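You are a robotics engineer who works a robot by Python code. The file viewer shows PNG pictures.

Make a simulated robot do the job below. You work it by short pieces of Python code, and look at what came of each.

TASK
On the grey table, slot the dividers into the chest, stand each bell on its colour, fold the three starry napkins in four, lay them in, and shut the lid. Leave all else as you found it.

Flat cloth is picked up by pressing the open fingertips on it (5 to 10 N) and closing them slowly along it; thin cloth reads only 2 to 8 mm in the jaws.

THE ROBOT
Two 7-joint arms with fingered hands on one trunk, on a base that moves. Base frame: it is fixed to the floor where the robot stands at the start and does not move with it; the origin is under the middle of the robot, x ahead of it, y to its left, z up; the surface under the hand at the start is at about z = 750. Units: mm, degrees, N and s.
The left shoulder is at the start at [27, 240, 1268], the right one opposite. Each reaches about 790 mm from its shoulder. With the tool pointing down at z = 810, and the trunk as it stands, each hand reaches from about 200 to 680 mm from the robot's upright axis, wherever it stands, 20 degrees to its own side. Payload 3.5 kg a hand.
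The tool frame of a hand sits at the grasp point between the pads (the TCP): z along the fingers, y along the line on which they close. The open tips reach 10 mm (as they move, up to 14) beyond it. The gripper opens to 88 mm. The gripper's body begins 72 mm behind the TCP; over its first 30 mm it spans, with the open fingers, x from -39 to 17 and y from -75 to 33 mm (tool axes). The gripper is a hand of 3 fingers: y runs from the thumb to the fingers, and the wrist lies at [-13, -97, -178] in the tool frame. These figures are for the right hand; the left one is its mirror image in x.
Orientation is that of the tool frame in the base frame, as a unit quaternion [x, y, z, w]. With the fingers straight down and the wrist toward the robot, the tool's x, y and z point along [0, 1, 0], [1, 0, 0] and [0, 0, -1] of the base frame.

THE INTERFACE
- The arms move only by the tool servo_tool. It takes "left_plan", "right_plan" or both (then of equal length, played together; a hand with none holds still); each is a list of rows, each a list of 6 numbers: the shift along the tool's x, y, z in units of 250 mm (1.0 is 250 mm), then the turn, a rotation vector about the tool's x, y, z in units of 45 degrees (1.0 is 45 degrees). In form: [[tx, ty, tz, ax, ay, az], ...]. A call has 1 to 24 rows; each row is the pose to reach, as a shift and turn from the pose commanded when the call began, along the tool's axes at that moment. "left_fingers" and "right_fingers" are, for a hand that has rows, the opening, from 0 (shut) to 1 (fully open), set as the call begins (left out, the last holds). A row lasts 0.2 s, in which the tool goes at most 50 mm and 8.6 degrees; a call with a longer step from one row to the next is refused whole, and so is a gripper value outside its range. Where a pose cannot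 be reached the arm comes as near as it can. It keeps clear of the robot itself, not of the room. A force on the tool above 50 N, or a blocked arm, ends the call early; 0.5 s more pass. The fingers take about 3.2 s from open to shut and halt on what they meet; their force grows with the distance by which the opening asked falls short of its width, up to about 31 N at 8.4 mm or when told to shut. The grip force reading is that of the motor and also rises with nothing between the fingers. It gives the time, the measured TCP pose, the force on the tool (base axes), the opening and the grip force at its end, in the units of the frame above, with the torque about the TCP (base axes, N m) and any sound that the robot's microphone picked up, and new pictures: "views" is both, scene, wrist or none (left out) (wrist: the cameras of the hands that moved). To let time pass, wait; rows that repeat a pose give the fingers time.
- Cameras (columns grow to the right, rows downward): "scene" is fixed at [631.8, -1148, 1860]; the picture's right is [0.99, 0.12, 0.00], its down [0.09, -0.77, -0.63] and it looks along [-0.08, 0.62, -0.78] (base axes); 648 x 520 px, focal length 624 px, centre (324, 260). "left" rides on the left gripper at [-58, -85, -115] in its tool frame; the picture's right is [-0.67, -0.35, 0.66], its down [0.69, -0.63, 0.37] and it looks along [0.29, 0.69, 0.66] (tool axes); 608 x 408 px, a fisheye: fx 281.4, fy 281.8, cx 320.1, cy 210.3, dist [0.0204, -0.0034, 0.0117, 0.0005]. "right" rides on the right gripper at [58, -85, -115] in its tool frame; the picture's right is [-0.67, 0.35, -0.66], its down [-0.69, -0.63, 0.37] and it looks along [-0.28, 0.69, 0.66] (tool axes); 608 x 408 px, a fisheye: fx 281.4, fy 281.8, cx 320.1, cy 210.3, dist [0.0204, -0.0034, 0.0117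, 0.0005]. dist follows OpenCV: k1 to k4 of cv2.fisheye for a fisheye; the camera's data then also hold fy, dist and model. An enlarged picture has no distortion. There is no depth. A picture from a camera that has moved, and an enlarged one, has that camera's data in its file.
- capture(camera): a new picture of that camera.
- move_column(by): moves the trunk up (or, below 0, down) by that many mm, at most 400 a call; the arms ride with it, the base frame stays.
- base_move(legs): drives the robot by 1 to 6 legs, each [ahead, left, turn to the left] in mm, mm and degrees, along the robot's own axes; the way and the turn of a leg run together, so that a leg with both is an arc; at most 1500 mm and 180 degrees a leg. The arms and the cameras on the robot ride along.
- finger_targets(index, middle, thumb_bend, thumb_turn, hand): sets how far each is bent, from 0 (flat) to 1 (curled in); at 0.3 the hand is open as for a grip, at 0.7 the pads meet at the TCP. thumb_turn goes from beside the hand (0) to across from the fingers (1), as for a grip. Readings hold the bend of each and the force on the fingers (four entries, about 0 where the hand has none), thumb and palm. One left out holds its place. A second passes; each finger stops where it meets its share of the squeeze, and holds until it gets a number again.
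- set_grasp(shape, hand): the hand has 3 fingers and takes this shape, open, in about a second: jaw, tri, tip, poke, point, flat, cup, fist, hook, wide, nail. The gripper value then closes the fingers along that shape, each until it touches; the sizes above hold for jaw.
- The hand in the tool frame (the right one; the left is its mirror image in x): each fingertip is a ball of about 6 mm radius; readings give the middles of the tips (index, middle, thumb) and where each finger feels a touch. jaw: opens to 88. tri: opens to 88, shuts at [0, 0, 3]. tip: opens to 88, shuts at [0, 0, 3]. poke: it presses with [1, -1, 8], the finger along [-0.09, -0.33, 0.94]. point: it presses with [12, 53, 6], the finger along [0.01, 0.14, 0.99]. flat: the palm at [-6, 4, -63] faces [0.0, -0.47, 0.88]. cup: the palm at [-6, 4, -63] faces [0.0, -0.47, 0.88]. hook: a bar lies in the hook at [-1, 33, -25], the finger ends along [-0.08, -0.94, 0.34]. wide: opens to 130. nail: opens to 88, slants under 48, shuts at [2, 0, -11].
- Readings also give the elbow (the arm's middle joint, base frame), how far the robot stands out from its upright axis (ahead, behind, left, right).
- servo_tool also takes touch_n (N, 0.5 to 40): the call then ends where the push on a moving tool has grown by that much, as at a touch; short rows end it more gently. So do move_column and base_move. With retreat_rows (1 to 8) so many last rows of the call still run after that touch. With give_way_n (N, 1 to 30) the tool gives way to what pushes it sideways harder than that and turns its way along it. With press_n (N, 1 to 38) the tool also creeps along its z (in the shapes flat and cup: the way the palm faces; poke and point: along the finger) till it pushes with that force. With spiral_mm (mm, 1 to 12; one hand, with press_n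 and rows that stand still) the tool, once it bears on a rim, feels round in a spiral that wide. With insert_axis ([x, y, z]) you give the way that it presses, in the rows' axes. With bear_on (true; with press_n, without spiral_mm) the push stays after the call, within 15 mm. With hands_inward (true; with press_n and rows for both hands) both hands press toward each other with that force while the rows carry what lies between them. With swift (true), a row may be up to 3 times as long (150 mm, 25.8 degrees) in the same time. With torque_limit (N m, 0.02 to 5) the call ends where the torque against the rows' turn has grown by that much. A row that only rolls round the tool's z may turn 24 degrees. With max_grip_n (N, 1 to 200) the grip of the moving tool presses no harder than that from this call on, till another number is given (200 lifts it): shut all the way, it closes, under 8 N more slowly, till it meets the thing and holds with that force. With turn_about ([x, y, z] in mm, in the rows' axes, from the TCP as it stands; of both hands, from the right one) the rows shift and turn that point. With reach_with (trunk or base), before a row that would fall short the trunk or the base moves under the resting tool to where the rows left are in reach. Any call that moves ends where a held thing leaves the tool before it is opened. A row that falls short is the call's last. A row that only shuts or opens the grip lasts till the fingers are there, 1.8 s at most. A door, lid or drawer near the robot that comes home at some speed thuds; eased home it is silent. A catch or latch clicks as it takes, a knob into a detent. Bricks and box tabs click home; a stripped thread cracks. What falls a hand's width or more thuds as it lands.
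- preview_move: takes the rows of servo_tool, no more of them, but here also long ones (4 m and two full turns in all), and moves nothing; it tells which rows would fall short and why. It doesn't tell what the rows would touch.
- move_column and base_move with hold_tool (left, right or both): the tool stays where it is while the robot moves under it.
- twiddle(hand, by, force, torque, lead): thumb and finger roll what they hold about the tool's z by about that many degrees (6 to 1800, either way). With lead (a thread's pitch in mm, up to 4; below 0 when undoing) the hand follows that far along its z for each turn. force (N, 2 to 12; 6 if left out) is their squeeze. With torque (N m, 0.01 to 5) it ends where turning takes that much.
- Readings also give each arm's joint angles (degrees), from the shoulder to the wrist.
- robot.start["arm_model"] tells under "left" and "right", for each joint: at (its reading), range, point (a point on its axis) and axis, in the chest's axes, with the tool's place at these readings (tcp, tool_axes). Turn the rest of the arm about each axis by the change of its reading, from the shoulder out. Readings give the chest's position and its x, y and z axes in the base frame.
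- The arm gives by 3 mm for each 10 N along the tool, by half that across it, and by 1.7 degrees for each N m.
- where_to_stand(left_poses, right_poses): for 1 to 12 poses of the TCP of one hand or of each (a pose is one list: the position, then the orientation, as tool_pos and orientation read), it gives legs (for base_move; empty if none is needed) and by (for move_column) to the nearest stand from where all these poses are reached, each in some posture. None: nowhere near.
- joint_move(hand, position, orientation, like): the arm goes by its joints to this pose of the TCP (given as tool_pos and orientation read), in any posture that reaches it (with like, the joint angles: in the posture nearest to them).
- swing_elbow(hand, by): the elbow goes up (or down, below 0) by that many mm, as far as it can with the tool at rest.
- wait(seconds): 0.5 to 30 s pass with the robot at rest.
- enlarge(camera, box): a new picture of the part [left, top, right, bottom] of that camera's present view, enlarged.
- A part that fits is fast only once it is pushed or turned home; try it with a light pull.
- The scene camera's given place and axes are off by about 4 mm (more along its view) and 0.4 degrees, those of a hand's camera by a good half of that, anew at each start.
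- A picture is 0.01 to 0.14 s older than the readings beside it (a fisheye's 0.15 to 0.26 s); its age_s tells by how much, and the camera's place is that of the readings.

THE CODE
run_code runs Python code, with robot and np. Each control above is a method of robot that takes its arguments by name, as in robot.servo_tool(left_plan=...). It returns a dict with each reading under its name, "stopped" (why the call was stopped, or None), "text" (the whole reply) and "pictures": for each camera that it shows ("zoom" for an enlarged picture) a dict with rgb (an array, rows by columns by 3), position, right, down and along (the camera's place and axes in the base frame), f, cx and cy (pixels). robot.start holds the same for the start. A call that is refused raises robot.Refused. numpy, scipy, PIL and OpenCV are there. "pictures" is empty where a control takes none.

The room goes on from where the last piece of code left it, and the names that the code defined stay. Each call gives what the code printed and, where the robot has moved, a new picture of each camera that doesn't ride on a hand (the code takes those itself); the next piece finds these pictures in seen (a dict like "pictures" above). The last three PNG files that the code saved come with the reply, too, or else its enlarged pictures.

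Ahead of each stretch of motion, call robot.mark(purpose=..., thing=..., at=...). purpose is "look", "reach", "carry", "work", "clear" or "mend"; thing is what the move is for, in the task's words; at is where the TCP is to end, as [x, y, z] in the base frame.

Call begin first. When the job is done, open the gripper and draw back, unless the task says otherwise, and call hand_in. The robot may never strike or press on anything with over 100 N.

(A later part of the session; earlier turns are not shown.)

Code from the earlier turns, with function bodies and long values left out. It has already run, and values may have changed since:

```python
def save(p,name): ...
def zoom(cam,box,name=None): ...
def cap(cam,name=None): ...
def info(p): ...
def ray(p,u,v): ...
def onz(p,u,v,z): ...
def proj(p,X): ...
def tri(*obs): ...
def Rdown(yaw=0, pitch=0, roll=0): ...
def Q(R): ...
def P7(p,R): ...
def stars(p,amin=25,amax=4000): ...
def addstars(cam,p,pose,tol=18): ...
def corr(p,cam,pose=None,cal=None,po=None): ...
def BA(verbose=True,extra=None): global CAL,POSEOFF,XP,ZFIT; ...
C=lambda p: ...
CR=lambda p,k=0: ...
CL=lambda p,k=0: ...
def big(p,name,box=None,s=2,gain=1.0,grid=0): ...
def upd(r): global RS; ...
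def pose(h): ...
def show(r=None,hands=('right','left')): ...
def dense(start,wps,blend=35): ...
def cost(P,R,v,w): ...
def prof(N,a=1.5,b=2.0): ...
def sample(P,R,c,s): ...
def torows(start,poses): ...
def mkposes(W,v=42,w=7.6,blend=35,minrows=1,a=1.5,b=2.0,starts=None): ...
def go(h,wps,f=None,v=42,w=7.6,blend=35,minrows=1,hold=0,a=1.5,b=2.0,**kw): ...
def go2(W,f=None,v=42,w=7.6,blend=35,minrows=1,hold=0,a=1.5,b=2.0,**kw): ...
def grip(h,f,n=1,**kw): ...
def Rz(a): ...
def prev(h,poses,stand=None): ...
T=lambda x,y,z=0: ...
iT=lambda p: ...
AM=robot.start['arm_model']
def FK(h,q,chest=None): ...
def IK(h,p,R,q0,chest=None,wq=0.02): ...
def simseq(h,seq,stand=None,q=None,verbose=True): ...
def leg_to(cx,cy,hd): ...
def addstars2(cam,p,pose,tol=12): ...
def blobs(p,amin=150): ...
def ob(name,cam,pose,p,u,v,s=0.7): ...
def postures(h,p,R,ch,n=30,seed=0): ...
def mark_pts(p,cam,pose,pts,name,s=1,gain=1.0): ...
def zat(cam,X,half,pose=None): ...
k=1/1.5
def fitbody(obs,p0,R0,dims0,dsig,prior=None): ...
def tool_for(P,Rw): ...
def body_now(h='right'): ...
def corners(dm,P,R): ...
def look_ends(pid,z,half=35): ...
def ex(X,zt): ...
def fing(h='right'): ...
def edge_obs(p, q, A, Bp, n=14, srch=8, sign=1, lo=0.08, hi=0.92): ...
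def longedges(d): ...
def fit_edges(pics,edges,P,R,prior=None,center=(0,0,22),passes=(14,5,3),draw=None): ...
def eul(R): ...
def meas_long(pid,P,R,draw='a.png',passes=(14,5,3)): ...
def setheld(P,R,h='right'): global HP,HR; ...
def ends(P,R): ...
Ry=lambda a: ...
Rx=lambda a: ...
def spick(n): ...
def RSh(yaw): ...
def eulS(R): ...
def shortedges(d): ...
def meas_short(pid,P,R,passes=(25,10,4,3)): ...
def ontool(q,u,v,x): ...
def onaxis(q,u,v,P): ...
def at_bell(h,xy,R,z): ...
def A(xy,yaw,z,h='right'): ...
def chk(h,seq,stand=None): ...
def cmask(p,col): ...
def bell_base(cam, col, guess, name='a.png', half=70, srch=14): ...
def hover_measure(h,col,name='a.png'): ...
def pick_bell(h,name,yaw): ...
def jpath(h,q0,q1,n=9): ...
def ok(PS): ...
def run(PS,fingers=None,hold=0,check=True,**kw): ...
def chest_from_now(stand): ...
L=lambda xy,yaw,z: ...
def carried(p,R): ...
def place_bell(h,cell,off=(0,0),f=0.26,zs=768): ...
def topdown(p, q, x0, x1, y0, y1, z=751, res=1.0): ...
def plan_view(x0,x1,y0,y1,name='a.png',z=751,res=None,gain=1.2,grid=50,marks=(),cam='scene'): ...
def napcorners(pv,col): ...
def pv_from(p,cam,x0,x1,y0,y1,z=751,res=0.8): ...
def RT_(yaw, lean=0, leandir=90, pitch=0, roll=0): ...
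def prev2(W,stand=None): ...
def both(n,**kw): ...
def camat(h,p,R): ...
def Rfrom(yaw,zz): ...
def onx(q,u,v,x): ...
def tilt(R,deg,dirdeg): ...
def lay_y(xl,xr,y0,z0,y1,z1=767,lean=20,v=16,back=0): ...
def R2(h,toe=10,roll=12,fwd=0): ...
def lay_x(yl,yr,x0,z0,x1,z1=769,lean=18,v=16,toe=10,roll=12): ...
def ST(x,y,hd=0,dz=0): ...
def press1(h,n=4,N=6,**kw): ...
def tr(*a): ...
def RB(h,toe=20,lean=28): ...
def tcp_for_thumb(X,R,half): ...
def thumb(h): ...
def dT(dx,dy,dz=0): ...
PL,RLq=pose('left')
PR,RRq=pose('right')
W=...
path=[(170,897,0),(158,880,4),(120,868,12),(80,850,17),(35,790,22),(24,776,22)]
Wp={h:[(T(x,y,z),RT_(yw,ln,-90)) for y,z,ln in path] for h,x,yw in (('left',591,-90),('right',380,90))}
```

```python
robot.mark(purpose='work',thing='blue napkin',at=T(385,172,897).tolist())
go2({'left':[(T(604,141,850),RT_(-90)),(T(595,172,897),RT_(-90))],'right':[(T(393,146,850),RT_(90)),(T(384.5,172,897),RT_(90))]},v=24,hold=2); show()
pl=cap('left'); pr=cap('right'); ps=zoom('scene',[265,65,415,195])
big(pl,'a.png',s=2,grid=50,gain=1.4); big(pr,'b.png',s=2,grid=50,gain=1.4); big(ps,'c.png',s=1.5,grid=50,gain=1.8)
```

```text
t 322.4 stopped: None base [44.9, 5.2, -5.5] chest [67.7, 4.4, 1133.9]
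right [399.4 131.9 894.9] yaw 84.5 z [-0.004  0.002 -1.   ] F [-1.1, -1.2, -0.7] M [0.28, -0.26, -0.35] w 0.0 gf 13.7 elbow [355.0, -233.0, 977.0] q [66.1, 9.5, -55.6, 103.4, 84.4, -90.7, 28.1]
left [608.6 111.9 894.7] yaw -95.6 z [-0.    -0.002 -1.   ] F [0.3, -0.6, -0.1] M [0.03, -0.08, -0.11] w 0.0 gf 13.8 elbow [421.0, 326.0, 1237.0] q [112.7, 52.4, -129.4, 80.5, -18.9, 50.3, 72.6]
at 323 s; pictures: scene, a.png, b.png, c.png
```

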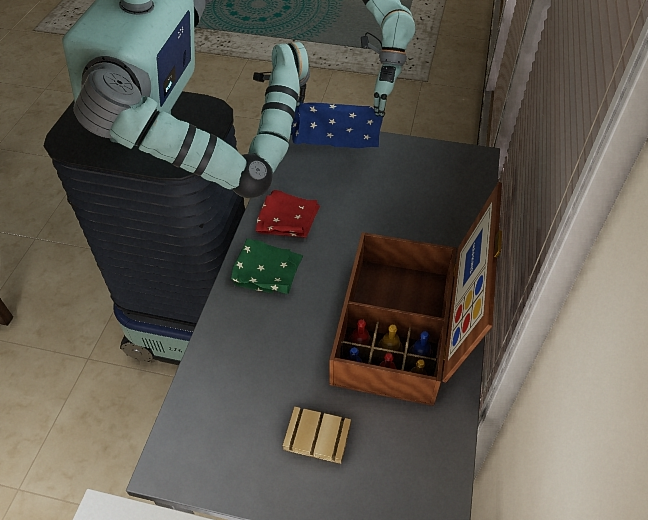

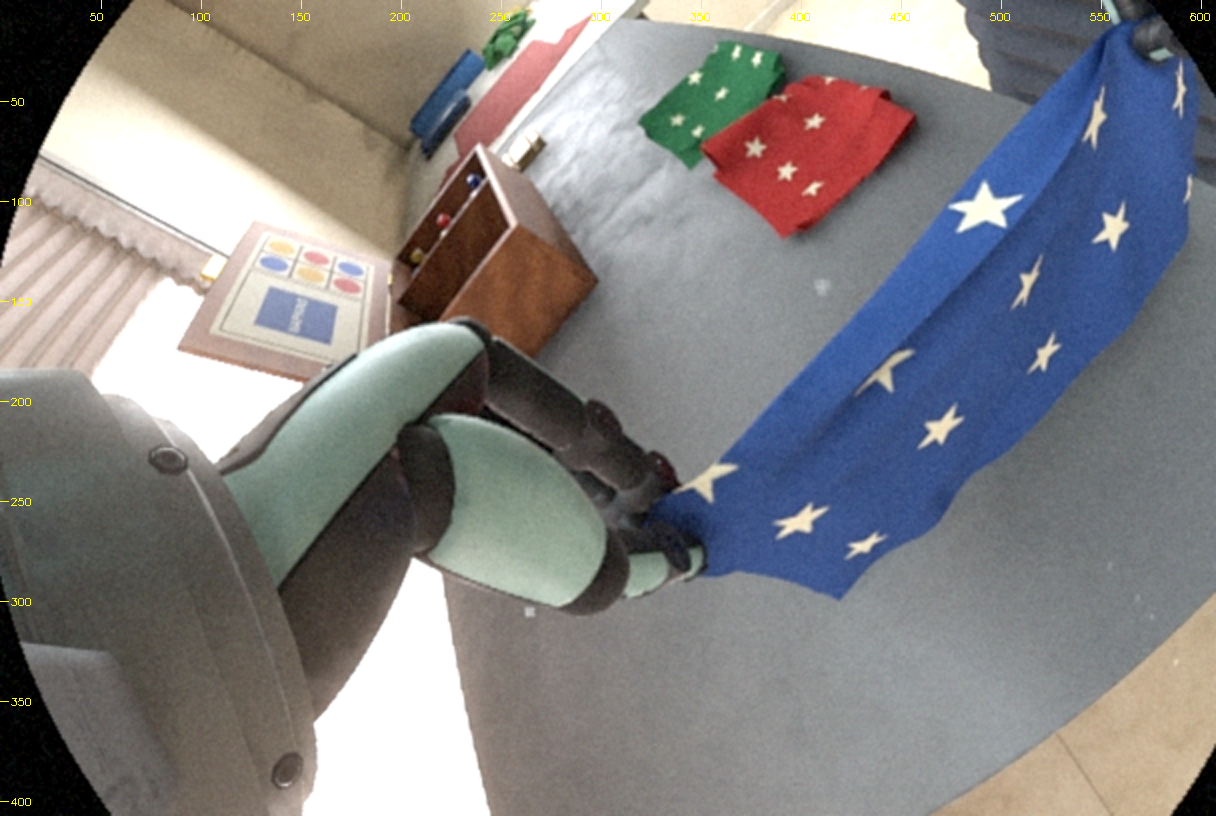

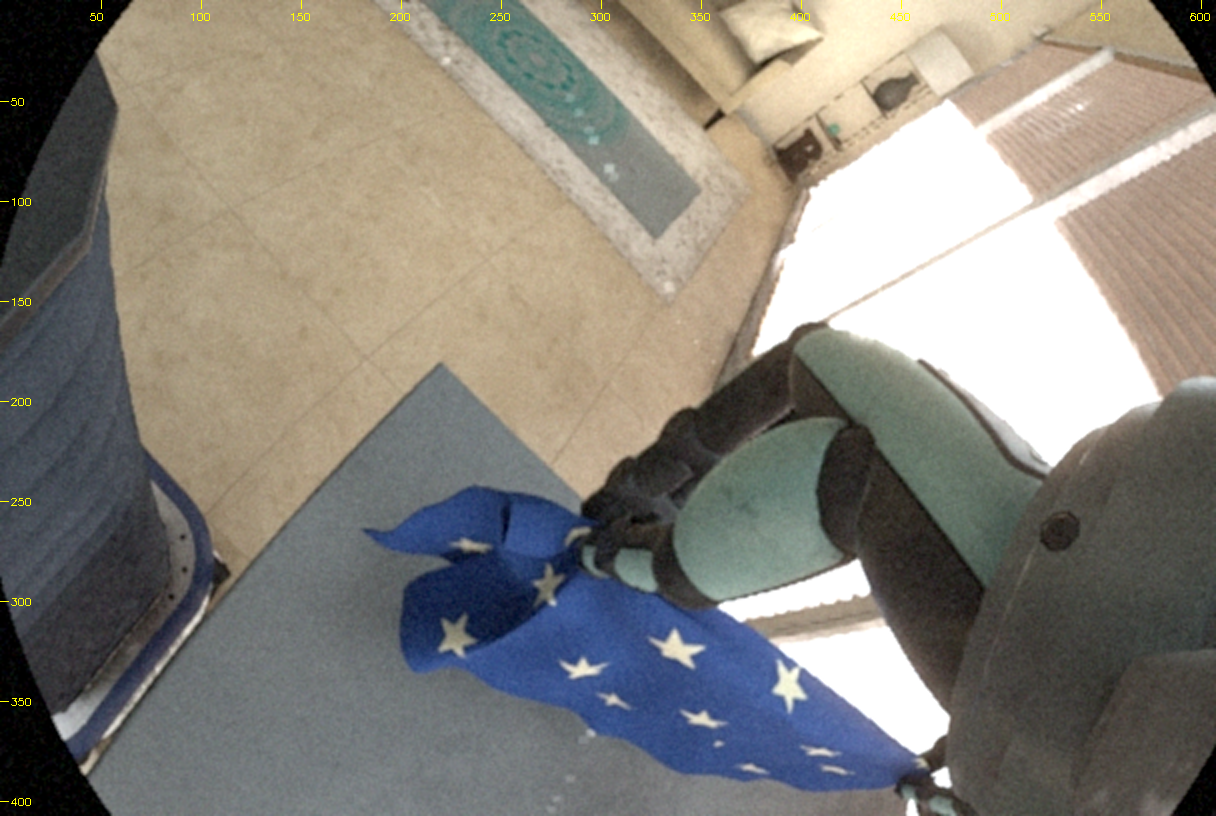

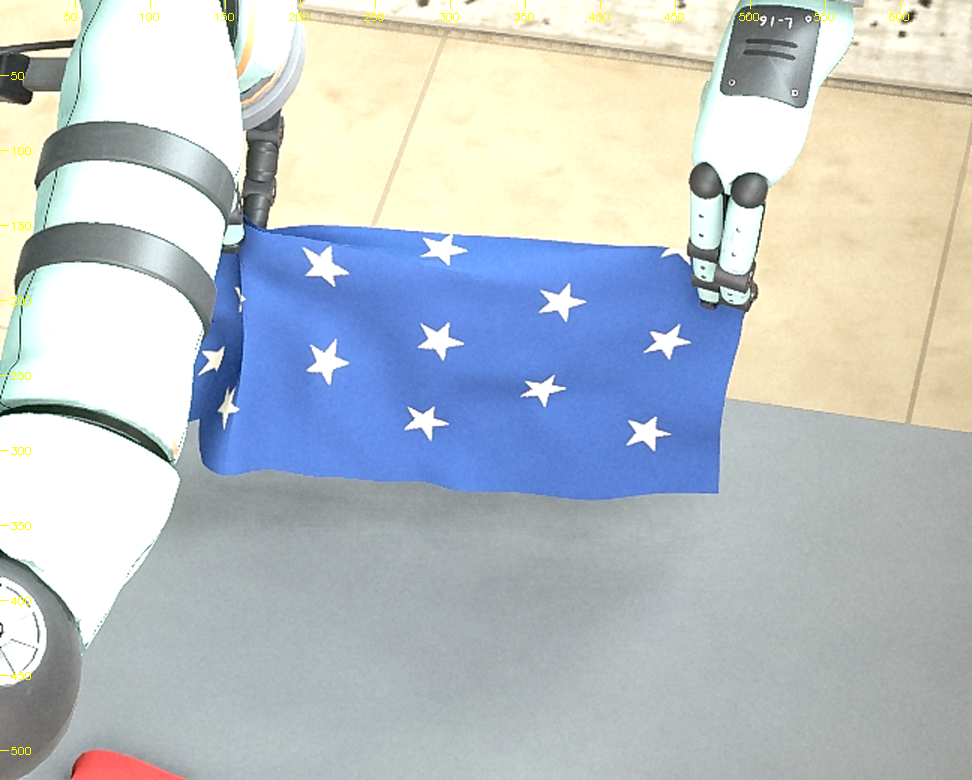

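```python
ql,qr,qs=corr(pl,'left'),corr(pr,'right'),corr(ps,'scene')
for n,b,c in [('r1 32',(455,636),(228,405)),('r1 81',(547,585),(240,298)),('r1 228',(470,546),(212,360)),('r2 105',(677,649),(325,265)),('r2 56',(583,668),(326,362)),('r3 130',(788,686),(444,249)),('r3 81',(702,718),(441,342)),('r3 32',(615,701),(426,423)),('r4 105',(820,751),(562,302)),('r5 32',(752,768),(648,433))]:
    print(n,tr((qr,b[0]/2,b[1]/2),(qs,c[0]*k,c[1]*k)))
for z in (755,765,775,785): print(z,'far -y',iT(onz(qs,718*k,493*k,z)).round(),'mid',iT(onz(qs,440*k,484*k,z)).round(),'far +y',iT(onz(ql,841/2,600/2,z)).round(),'near +y',iT(onz(qr,362/2,529/2,z)).round(),'near bend',iT(onz(qr,410/2,668/2,z)).round(),iT(onz(qr,405/2,590/2,z)).round())
big(zoom('right',[170,225,320,350]),'a.png',s=1.5,gain=2.0)
big(zoom('scene',[285,92,325,145]),'b.png',s=1.5,gain=2.0)
```

```text
r1 32 (array([386., 143., 818.]), [0.7, 0.7])
r1 81 (array([389., 161., 861.]), [0.4, 0.4])
r1 228 (array([372., 175., 816.]), [0.6, 0.6])
r2 105 (array([427., 160., 886.]), [0.7, 0.7])
r2 56 (array([427., 156., 838.]), [0.6, 0.6])
r3 130 (array([475., 172., 893.]), [0.9, 0.9])
r3 81 (array([477., 160., 854.]), [0.5, 0.5])
r3 32 (array([469., 165., 805.]), [0.5, 0.5])
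r4 105 (array([527., 167., 878.]), [0.9, 0.9])
r5 32 (array([566., 172., 811.]), [0.4, 0.4])
755 far -y [594. 206. 755.] mid [472. 185. 755.] far +y [600. 170. 755.] near +y [340. 172. 755.] near bend [395. 135. 755.] [373. 163. 755.]
765 far -y [595. 194. 765.] mid [474. 173. 765.] far +y [598. 174. 765.] near +y [340. 169. 765.] near bend [393. 133. 765.] [371. 160. 765.]
775 far -y [597. 182. 775.] mid [477. 162. 775.] far +y [595. 177. 775.] near +y [339. 166. 775.] near bend [390. 131. 775.] [369. 157. 775.]
785 far -y [598. 171. 785.] mid [479. 151. 785.] far +y [593. 180. 785.] near +y [338. 162. 785.] near bend [387. 129. 785.] [368. 154. 785.]
at 323 s; pictures: a.png, b.png
```

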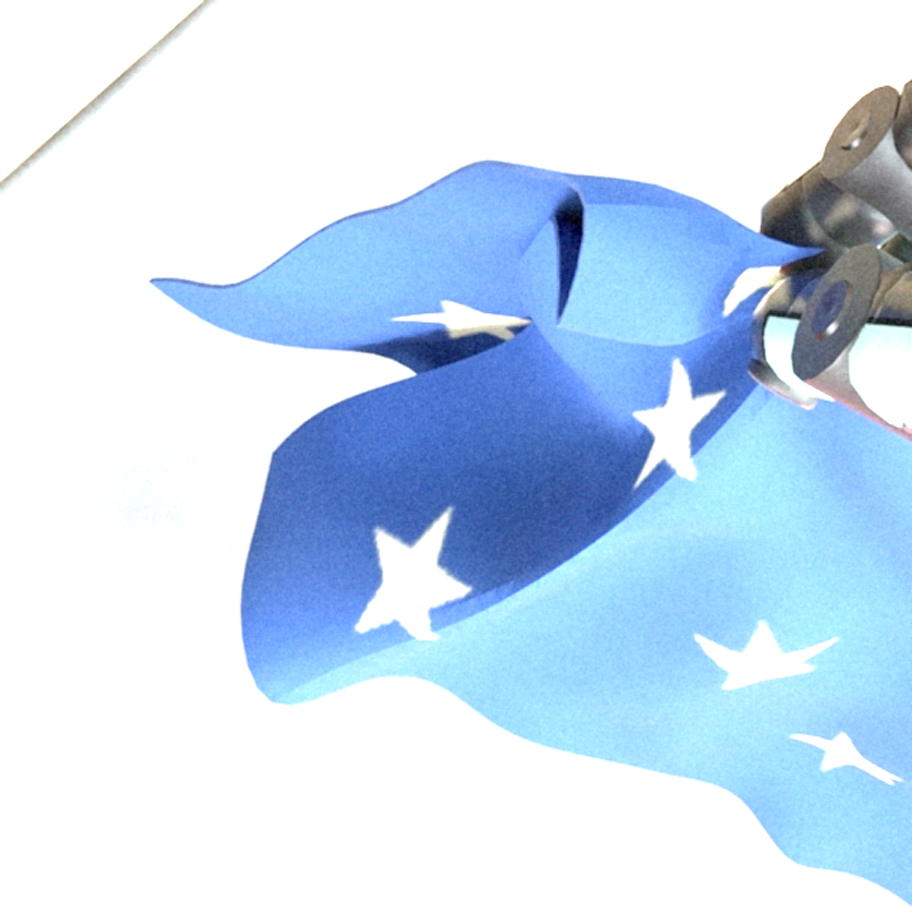

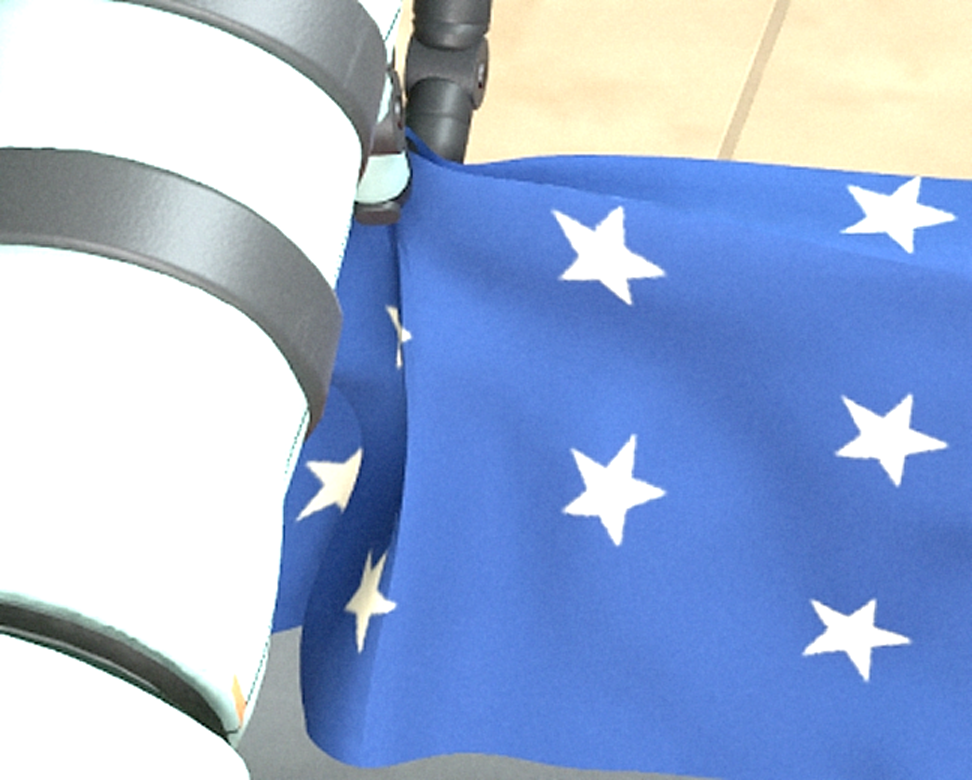

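```python
robot.mark(purpose='work',thing='blue napkin',at=T(385,238,776).tolist())
path=[(88,890,0,14),(95,873,4,8),(130,863,10,10),(170,847,16,15),(226,790,22,10),(238,776,22,0)]
W={h:[(T(x,y,z),RT_(yw,ln,90),b) for y,z,ln,b in path] for h,x,yw in (('left',595,-90),('right',384.5,90))}
go2(W,v=18,hold=2); show()
pv=plan_view(320,640,-10,310,'a.png',z=753,gain=2); 
big(cap('left'),'b.png',s=2,gain=1.4); big(cap('right'),'c.png',s=2,gain=1.4)
```

```text
t 327.0 stopped: None base [44.9, 5.2, -5.5] chest [67.7, 5.4, 1133.9]
right [407.  198.7 776.4] yaw 84.5 z [-0.032 -0.374 -0.927] F [0.7, 1.5, 1.5] M [0.01, -0.05, -0.29] w 0.0 gf 14.6 elbow [352.0, -101.1, 1040.0] q [85.4, -11.9, -81.3, 59.0, 94.0, -76.3, 20.0]
left [616.6 176.9 776.4] yaw -95.9 z [-0.039 -0.368 -0.929] F [-1.3, -0.4, 1.2] M [0.16, -0.15, 0.19] w 0.0 gf 14.3 elbow [414.0, 363.0, 1081.0] q [78.1, 50.6, -109.8, 51.2, -15.5, 75.9, 36.3]
at 327 s; pictures: scene, a.png, b.png, c.png
```

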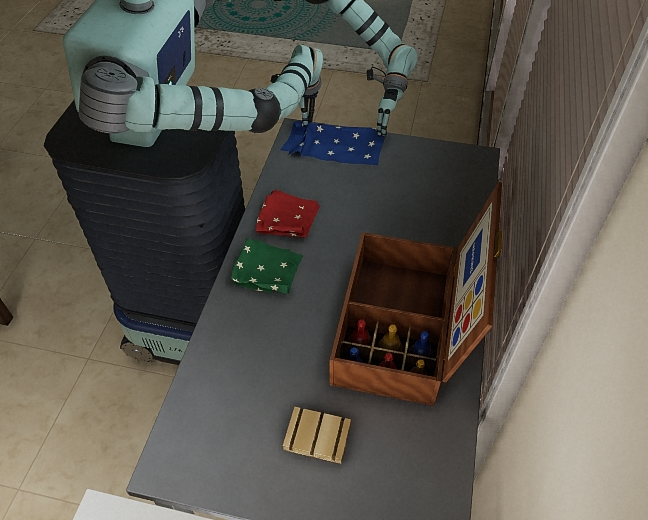

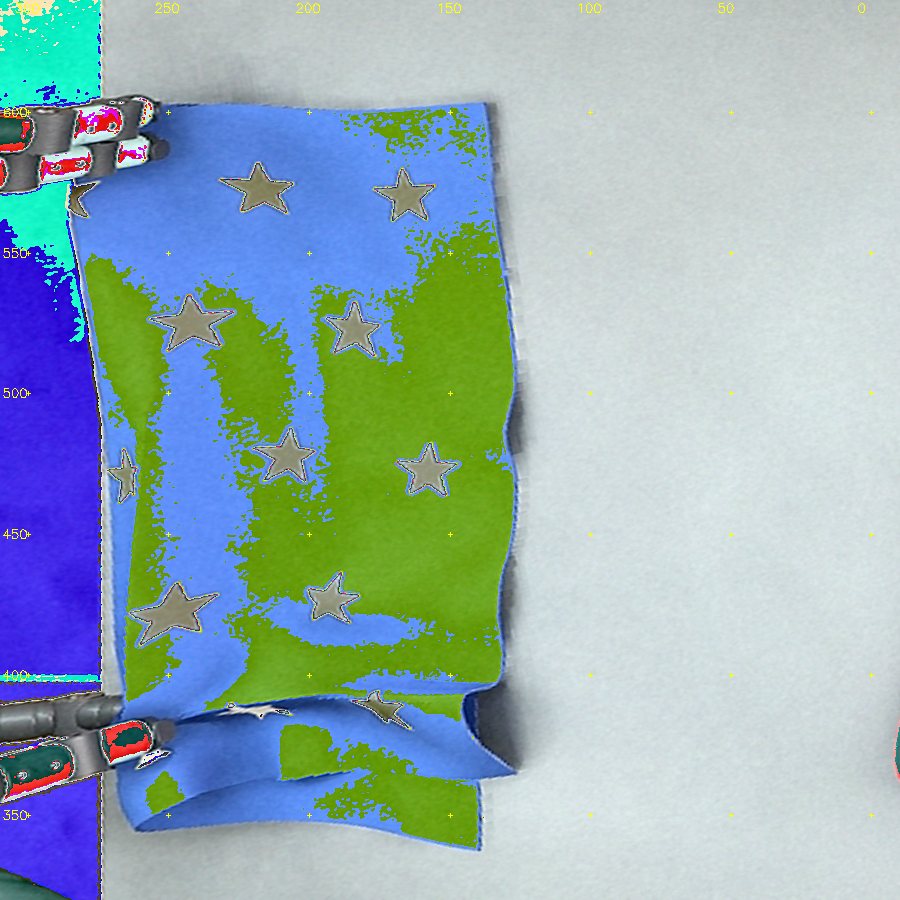

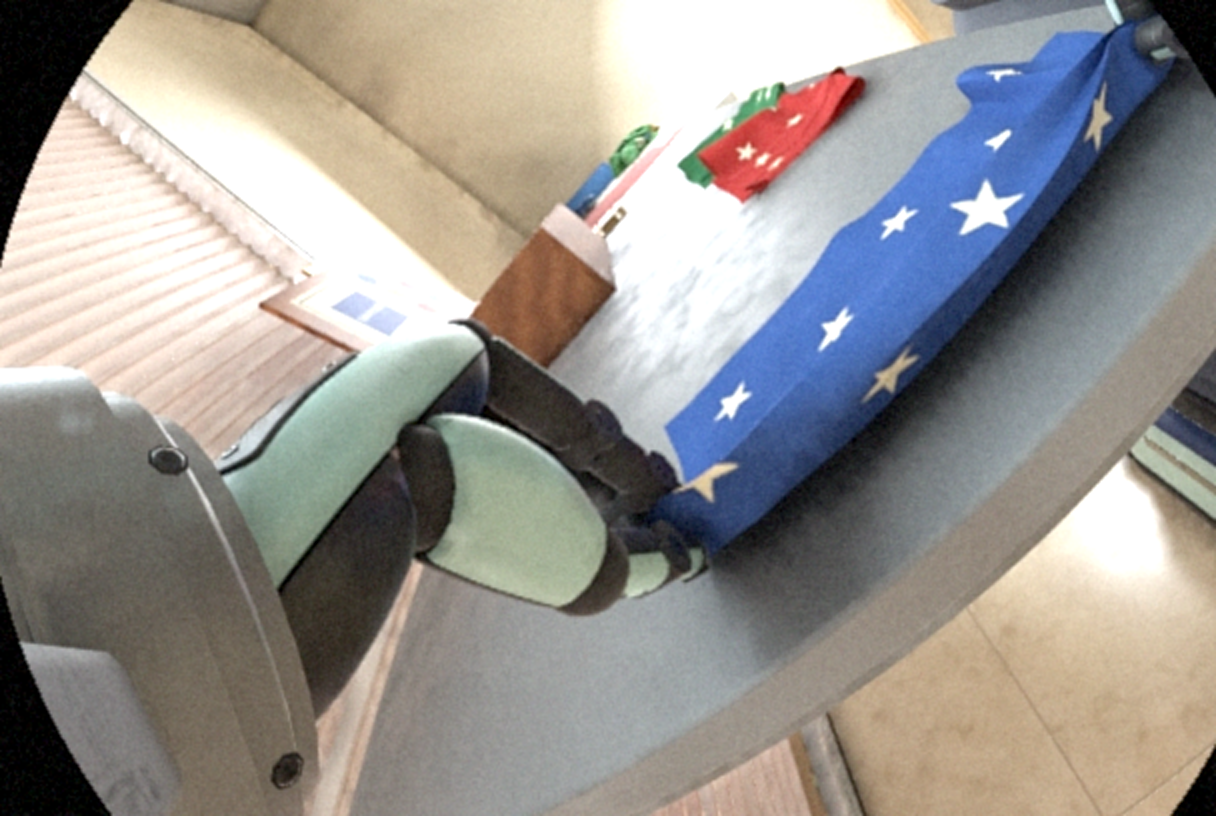

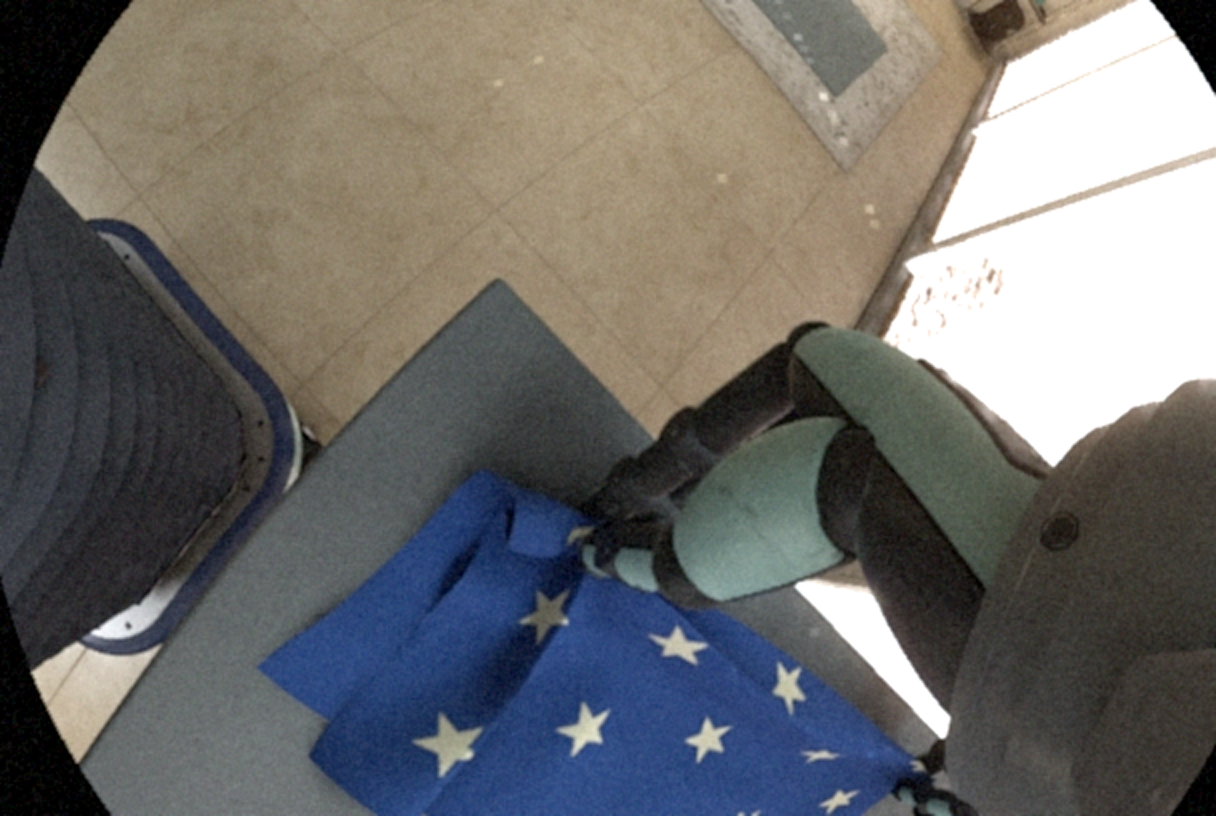

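```python
robot.mark(purpose='clear',thing='blue napkin',at=T(385,254,772).tolist())
go2({h:[(T(x,254,772),RT_(yw,8,90))] for h,x,yw in (('left',595,-90),('right',384.5,90))},f={'left':0.4,'right':0.4},minrows=6); 
robot.mark(purpose='reach',thing='blue napkin',at=T(484,155,815).tolist())
RL2=R2('left',11,13); RR2=R2('right',11,13)
W={'left':[(T(592,254,803),RT_(-85,6,90),15),(T(540,250,825),RT_(-45,10,90),30),(T(484,236,815),RL2)],
   'right':[(T(387,250,803),RT_(85,4,90),15),(T(425,170,825),RT_(50,8,-90),30),(T(484,155,815),RR2)]}
go2(W,f={'left':0.5,'right':0.5},hold=1); show()
pv=plan_view(320,640,10,330,'a.png',z=753,gain=2.0); 
big(cap('left'),'b.png',s=2,gain=1.5); big(cap('right'),'c.png',s=2,gain=1.6)
```

```text
t 331.9 stopped: None base [44.9, 5.2, -5.5] chest [66.8, 4.9, 1134.7]
right [496.1 105.3 815.7] yaw 4.9 z [ 0.019  0.225 -0.974] F [-2.7, -0.9, -1.4] M [0.1, -0.42, -0.21] w 42.8 gf 0.0 elbow [357.0, -241.0, 980.0] q [67.7, 11.8, -72.4, 96.0, 48.0, -93.3, 117.4]
left [504.5 185.5 814.9] yaw -16.3 z [-0.021 -0.224 -0.974] F [0.8, -0.5, 0.2] M [0.16, 0.15, 0.06] w 42.0 gf 0.0 elbow [335.0, 467.0, 1169.0] q [84.3, 80.5, -111.3, 127.0, 21.4, -38.2, 117.6]
at 332 s; pictures: scene, a.png, b.png, c.png
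```

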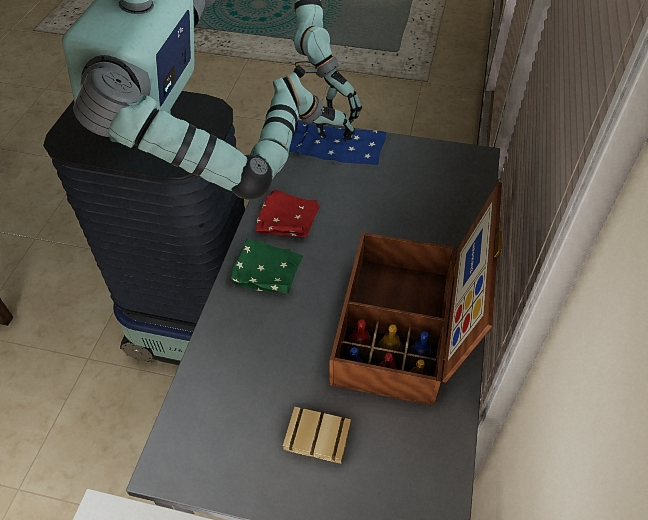

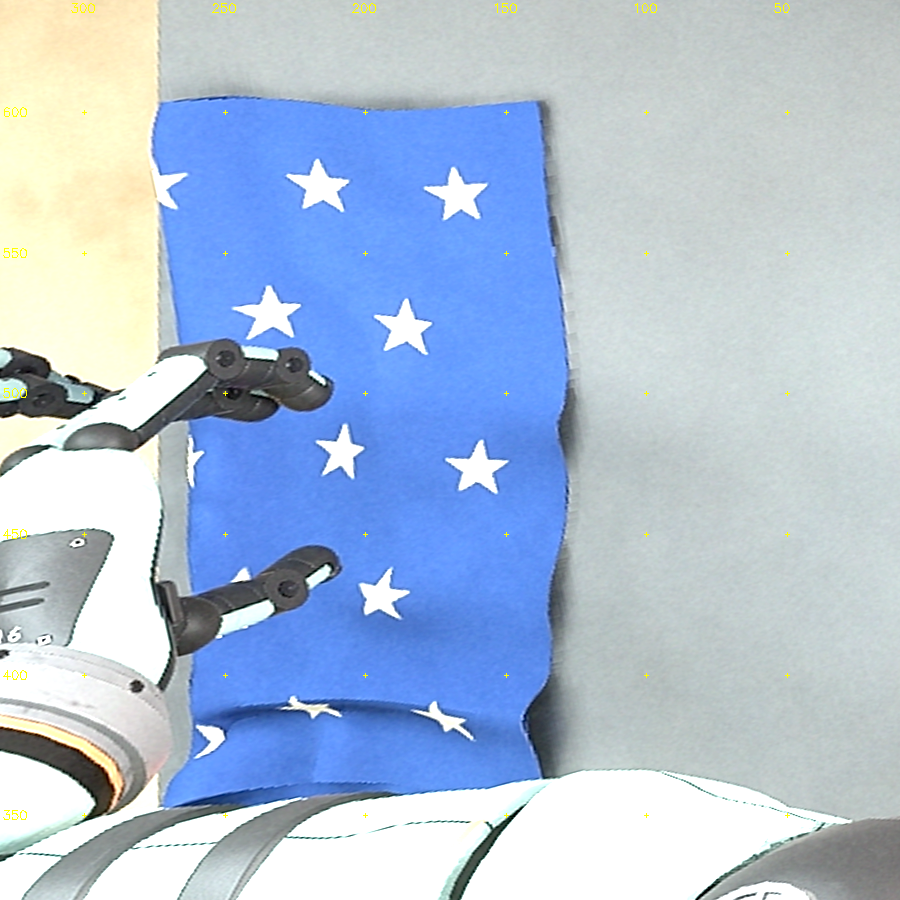

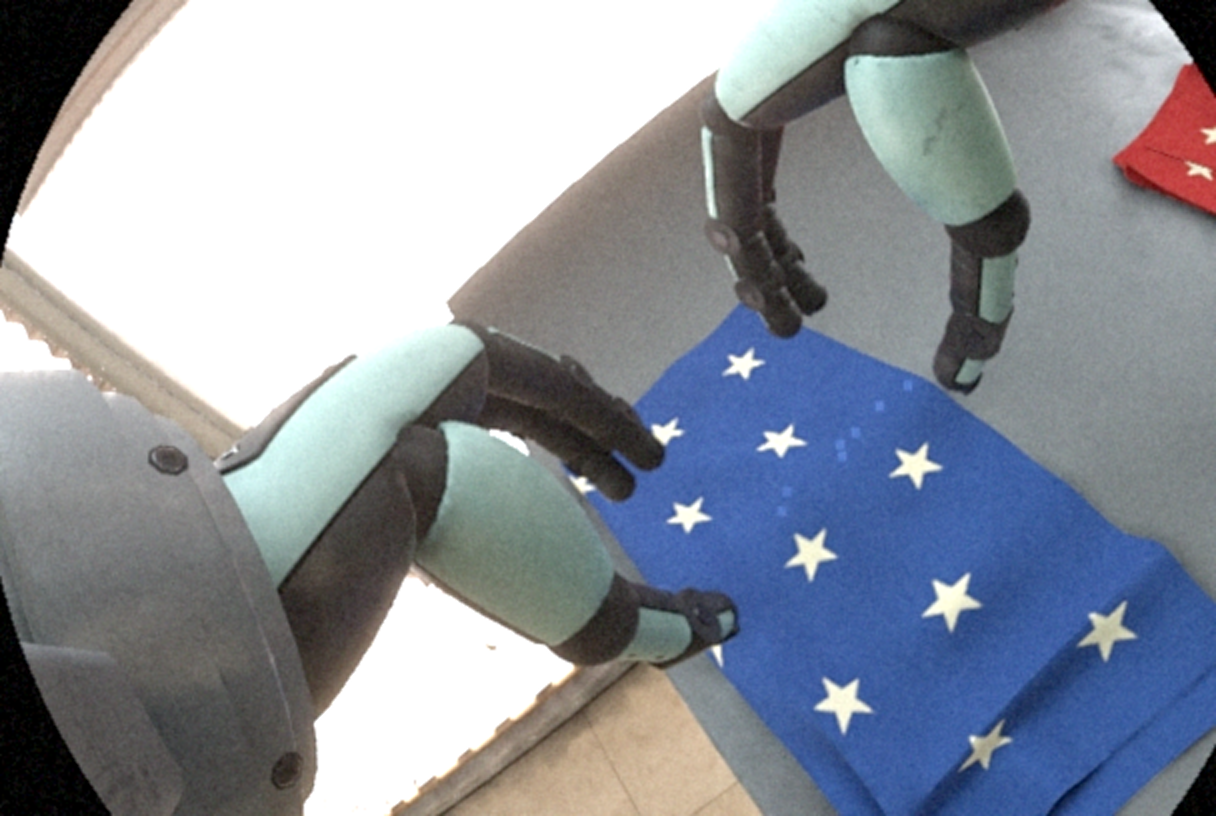

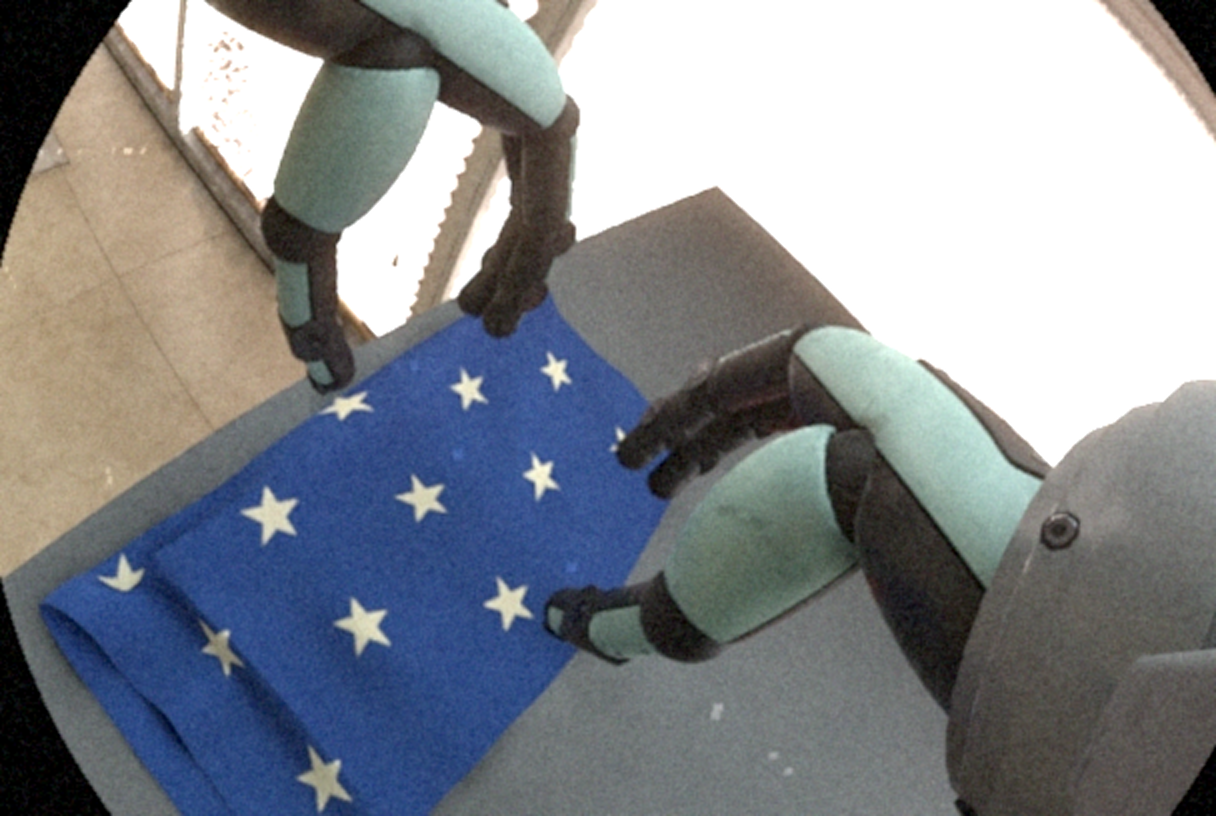

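```python
robot.mark(purpose='reach',thing='blue napkin',at=T(482,154,761).tolist())
go2({'left':[(T(484,234,765),RL2)],'right':[(T(482,154,764),RR2)]},v=25)
both(5,press_n=6.5); show()
print([iT(pose(h)[0]).round(1) for h in ('left','right')])
Wp={h:[(T(483,y0,880),R2(h,11,13)),(T(675,y1,897),R2(h,11,13)),(T(600,y1,855),R2(h,11,13,15)),(T(525,y1,777),R2(h,11,13,24))] for h,y0,y1 in (('left',234,-42),('right',154,-120))}
print(prev2(Wp))
```

```text
t 334.6 stopped: None base [44.9, 5.2, -5.5] chest [65.4, 4.4, 1134.2]
right [494.9 105.5 762.2] yaw 5.0 z [ 0.019  0.224 -0.974] F [-0.1, -3.2, 6.8] M [0.37, -0.12, -0.07] w 43.2 gf 0.2 elbow [345.0, -237.0, 962.0] q [64.5, 10.3, -77.2, 89.4, 40.2, -84.3, 116.0]
left [504.6 183.  761.6] yaw -16.4 z [-0.023 -0.223 -0.975] F [-0.5, 1.8, 6.8] M [0.16, 0.02, 0.16] w 43.8 gf 0.1 elbow [346.0, 460.0, 1125.0] q [73.6, 74.5, -106.8, 120.0, 13.0, -38.2, 121.6]
[array([483.7, 232.6, 761.6]), array([481.8, 154.6, 762.2])]
every row is in reach
at 335 s; pictures: scene
```

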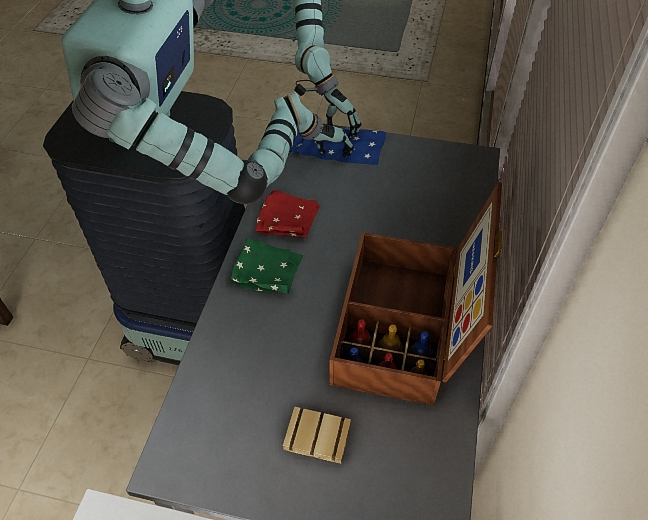

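```python
robot.mark(purpose='work',thing='blue napkin',at=T(482,154,761).tolist())
both(8,press_n=6.5,left_fingers=0,right_fingers=0,max_grip_n=14); show(); fing('left'); fing('right')
big(cap('left'),'b.png',s=2,gain=1.5); big(cap('right'),'c.png',s=2,gain=1.6)
```

```text
t 338.4 stopped: None base [44.9, 5.2, -5.5] chest [65.3, 4.6, 1134.1]
right [494.9 107.2 762. ] yaw 5.0 z [ 0.022  0.227 -0.974] F [-0.2, 2.5, 7.6] M [0.28, -0.03, -0.21] w 0.0 gf 14.1 elbow [345.0, -236.0, 961.0] q [64.4, 10.1, -77.1, 89.1, 39.9, -84.1, 115.9]
left [504.9 182.1 762. ] yaw -16.4 z [-0.019 -0.227 -0.974] F [0.3, -2.5, 7.6] M [0.05, 0.03, 0.02] w 0.0 gf 13.8 elbow [346.0, 460.0, 1124.0] q [73.4, 74.5, -106.4, 120.0, 12.6, -38.2, 121.9]
338.4 [[-5.6, 0.9, 3.0], [10.5, 5.8, 1.9], [-0.3, -10.0, 2.6]] [0.0, 0.0, 0.0, 0.1, 0.0, 0.1] [None, None, [-4.4, -20.1, 10.3]] 13.8
338.4 [[3.5, 0.6, 3.0], [-8.9, 3.9, 1.8], [-0.5, -8.6, 2.4]] [0.0, 0.0, 0.0, 0.0, 0.0, 0.0] [None, None, [2.5, -4.3, 7.2]] 14.1
at 338 s; pictures: scene, b.png, c.png
```

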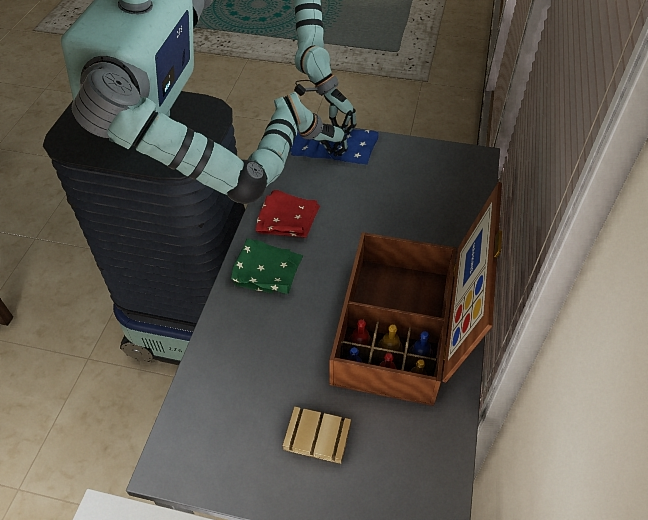

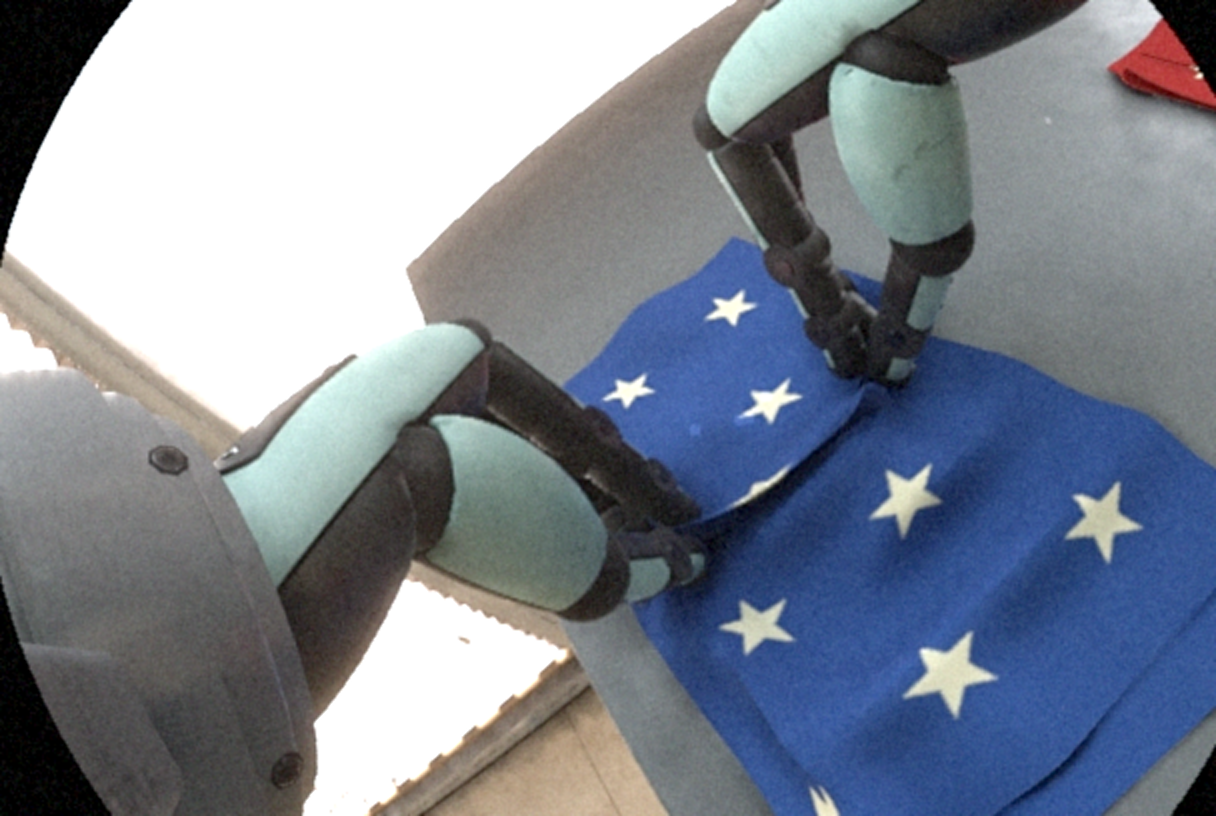

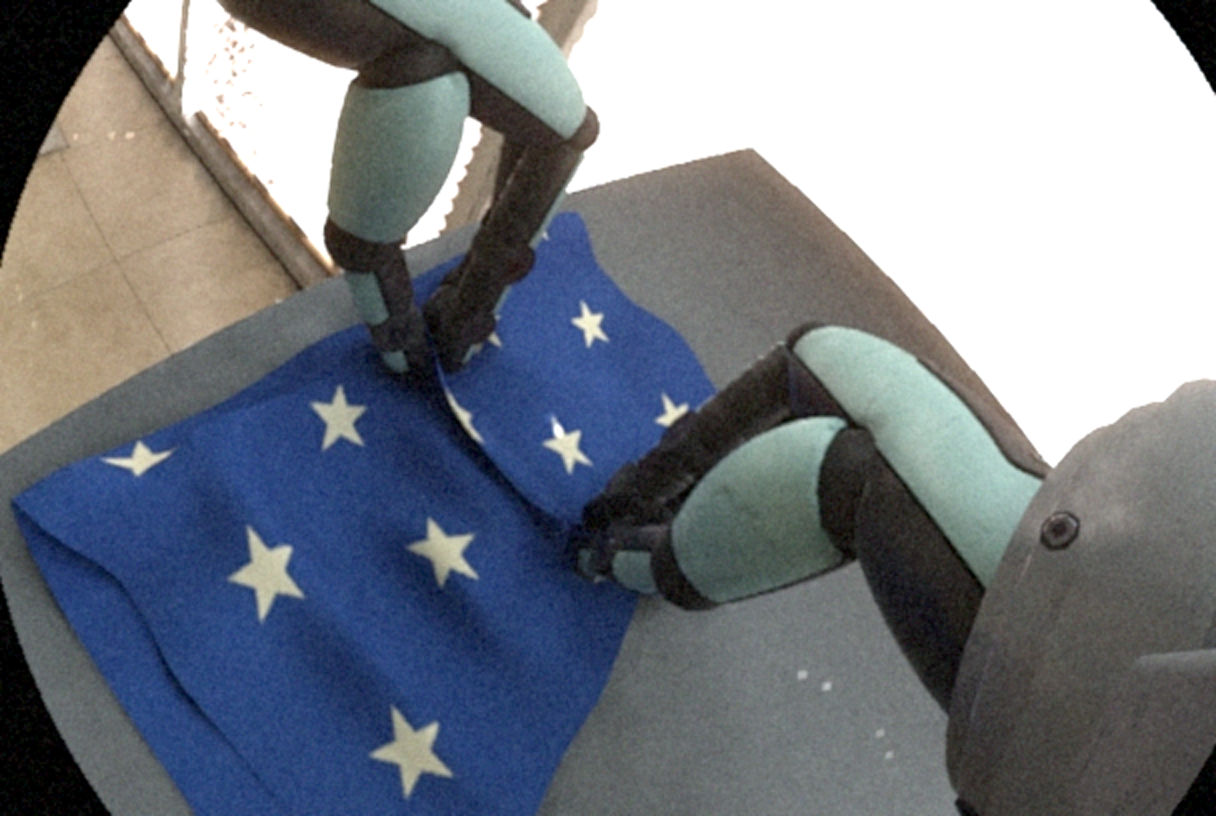

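```python
robot.mark(purpose='work',thing='blue napkin',at=T(678,-118,898).tolist())
go2({'left':[(T(484,231,890),RL2,45),(T(678,-44,900),R2('left',11,14))],'right':[(T(482,157,890),RR2,45),(T(678,-118,900),R2('right',11,14))]},v=32,hold=3); show()
pl=cap('left'); pr=cap('right'); ps=zoom('scene',[335,130,455,250])
big(pl,'a.png',s=2,grid=50,gain=1.5); big(pr,'b.png',s=2,grid=50,gain=1.7); big(ps,'c.png',s=1.5,grid=50,gain=1.8)
```

```text
t 343.1 stopped: None base [44.9, 5.2, -5.5] chest [68.1, 2.3, 1133.8]
right [ 662. -186.  898.] yaw 4.5 z [ 0.028  0.236 -0.971] F [-1.8, -0.8, -0.4] M [0.25, -0.32, 0.01] w 0.0 gf 13.8 elbow [326.0, -417.0, 1048.0] q [66.0, 47.7, -50.4, 87.5, 73.4, -66.6, 64.0]
left [ 670.8 -111.5  895.1] yaw -16.5 z [-0.028 -0.236 -0.971] F [0.5, -0.9, 0.3] M [0.01, -0.03, 0.04] w 0.0 gf 14.0 elbow [446.0, 193.0, 1186.0] q [107.1, 25.9, -107.9, 70.7, 81.6, -37.2, 90.9]
at 343 s; pictures: scene, a.png, b.png, c.png
```

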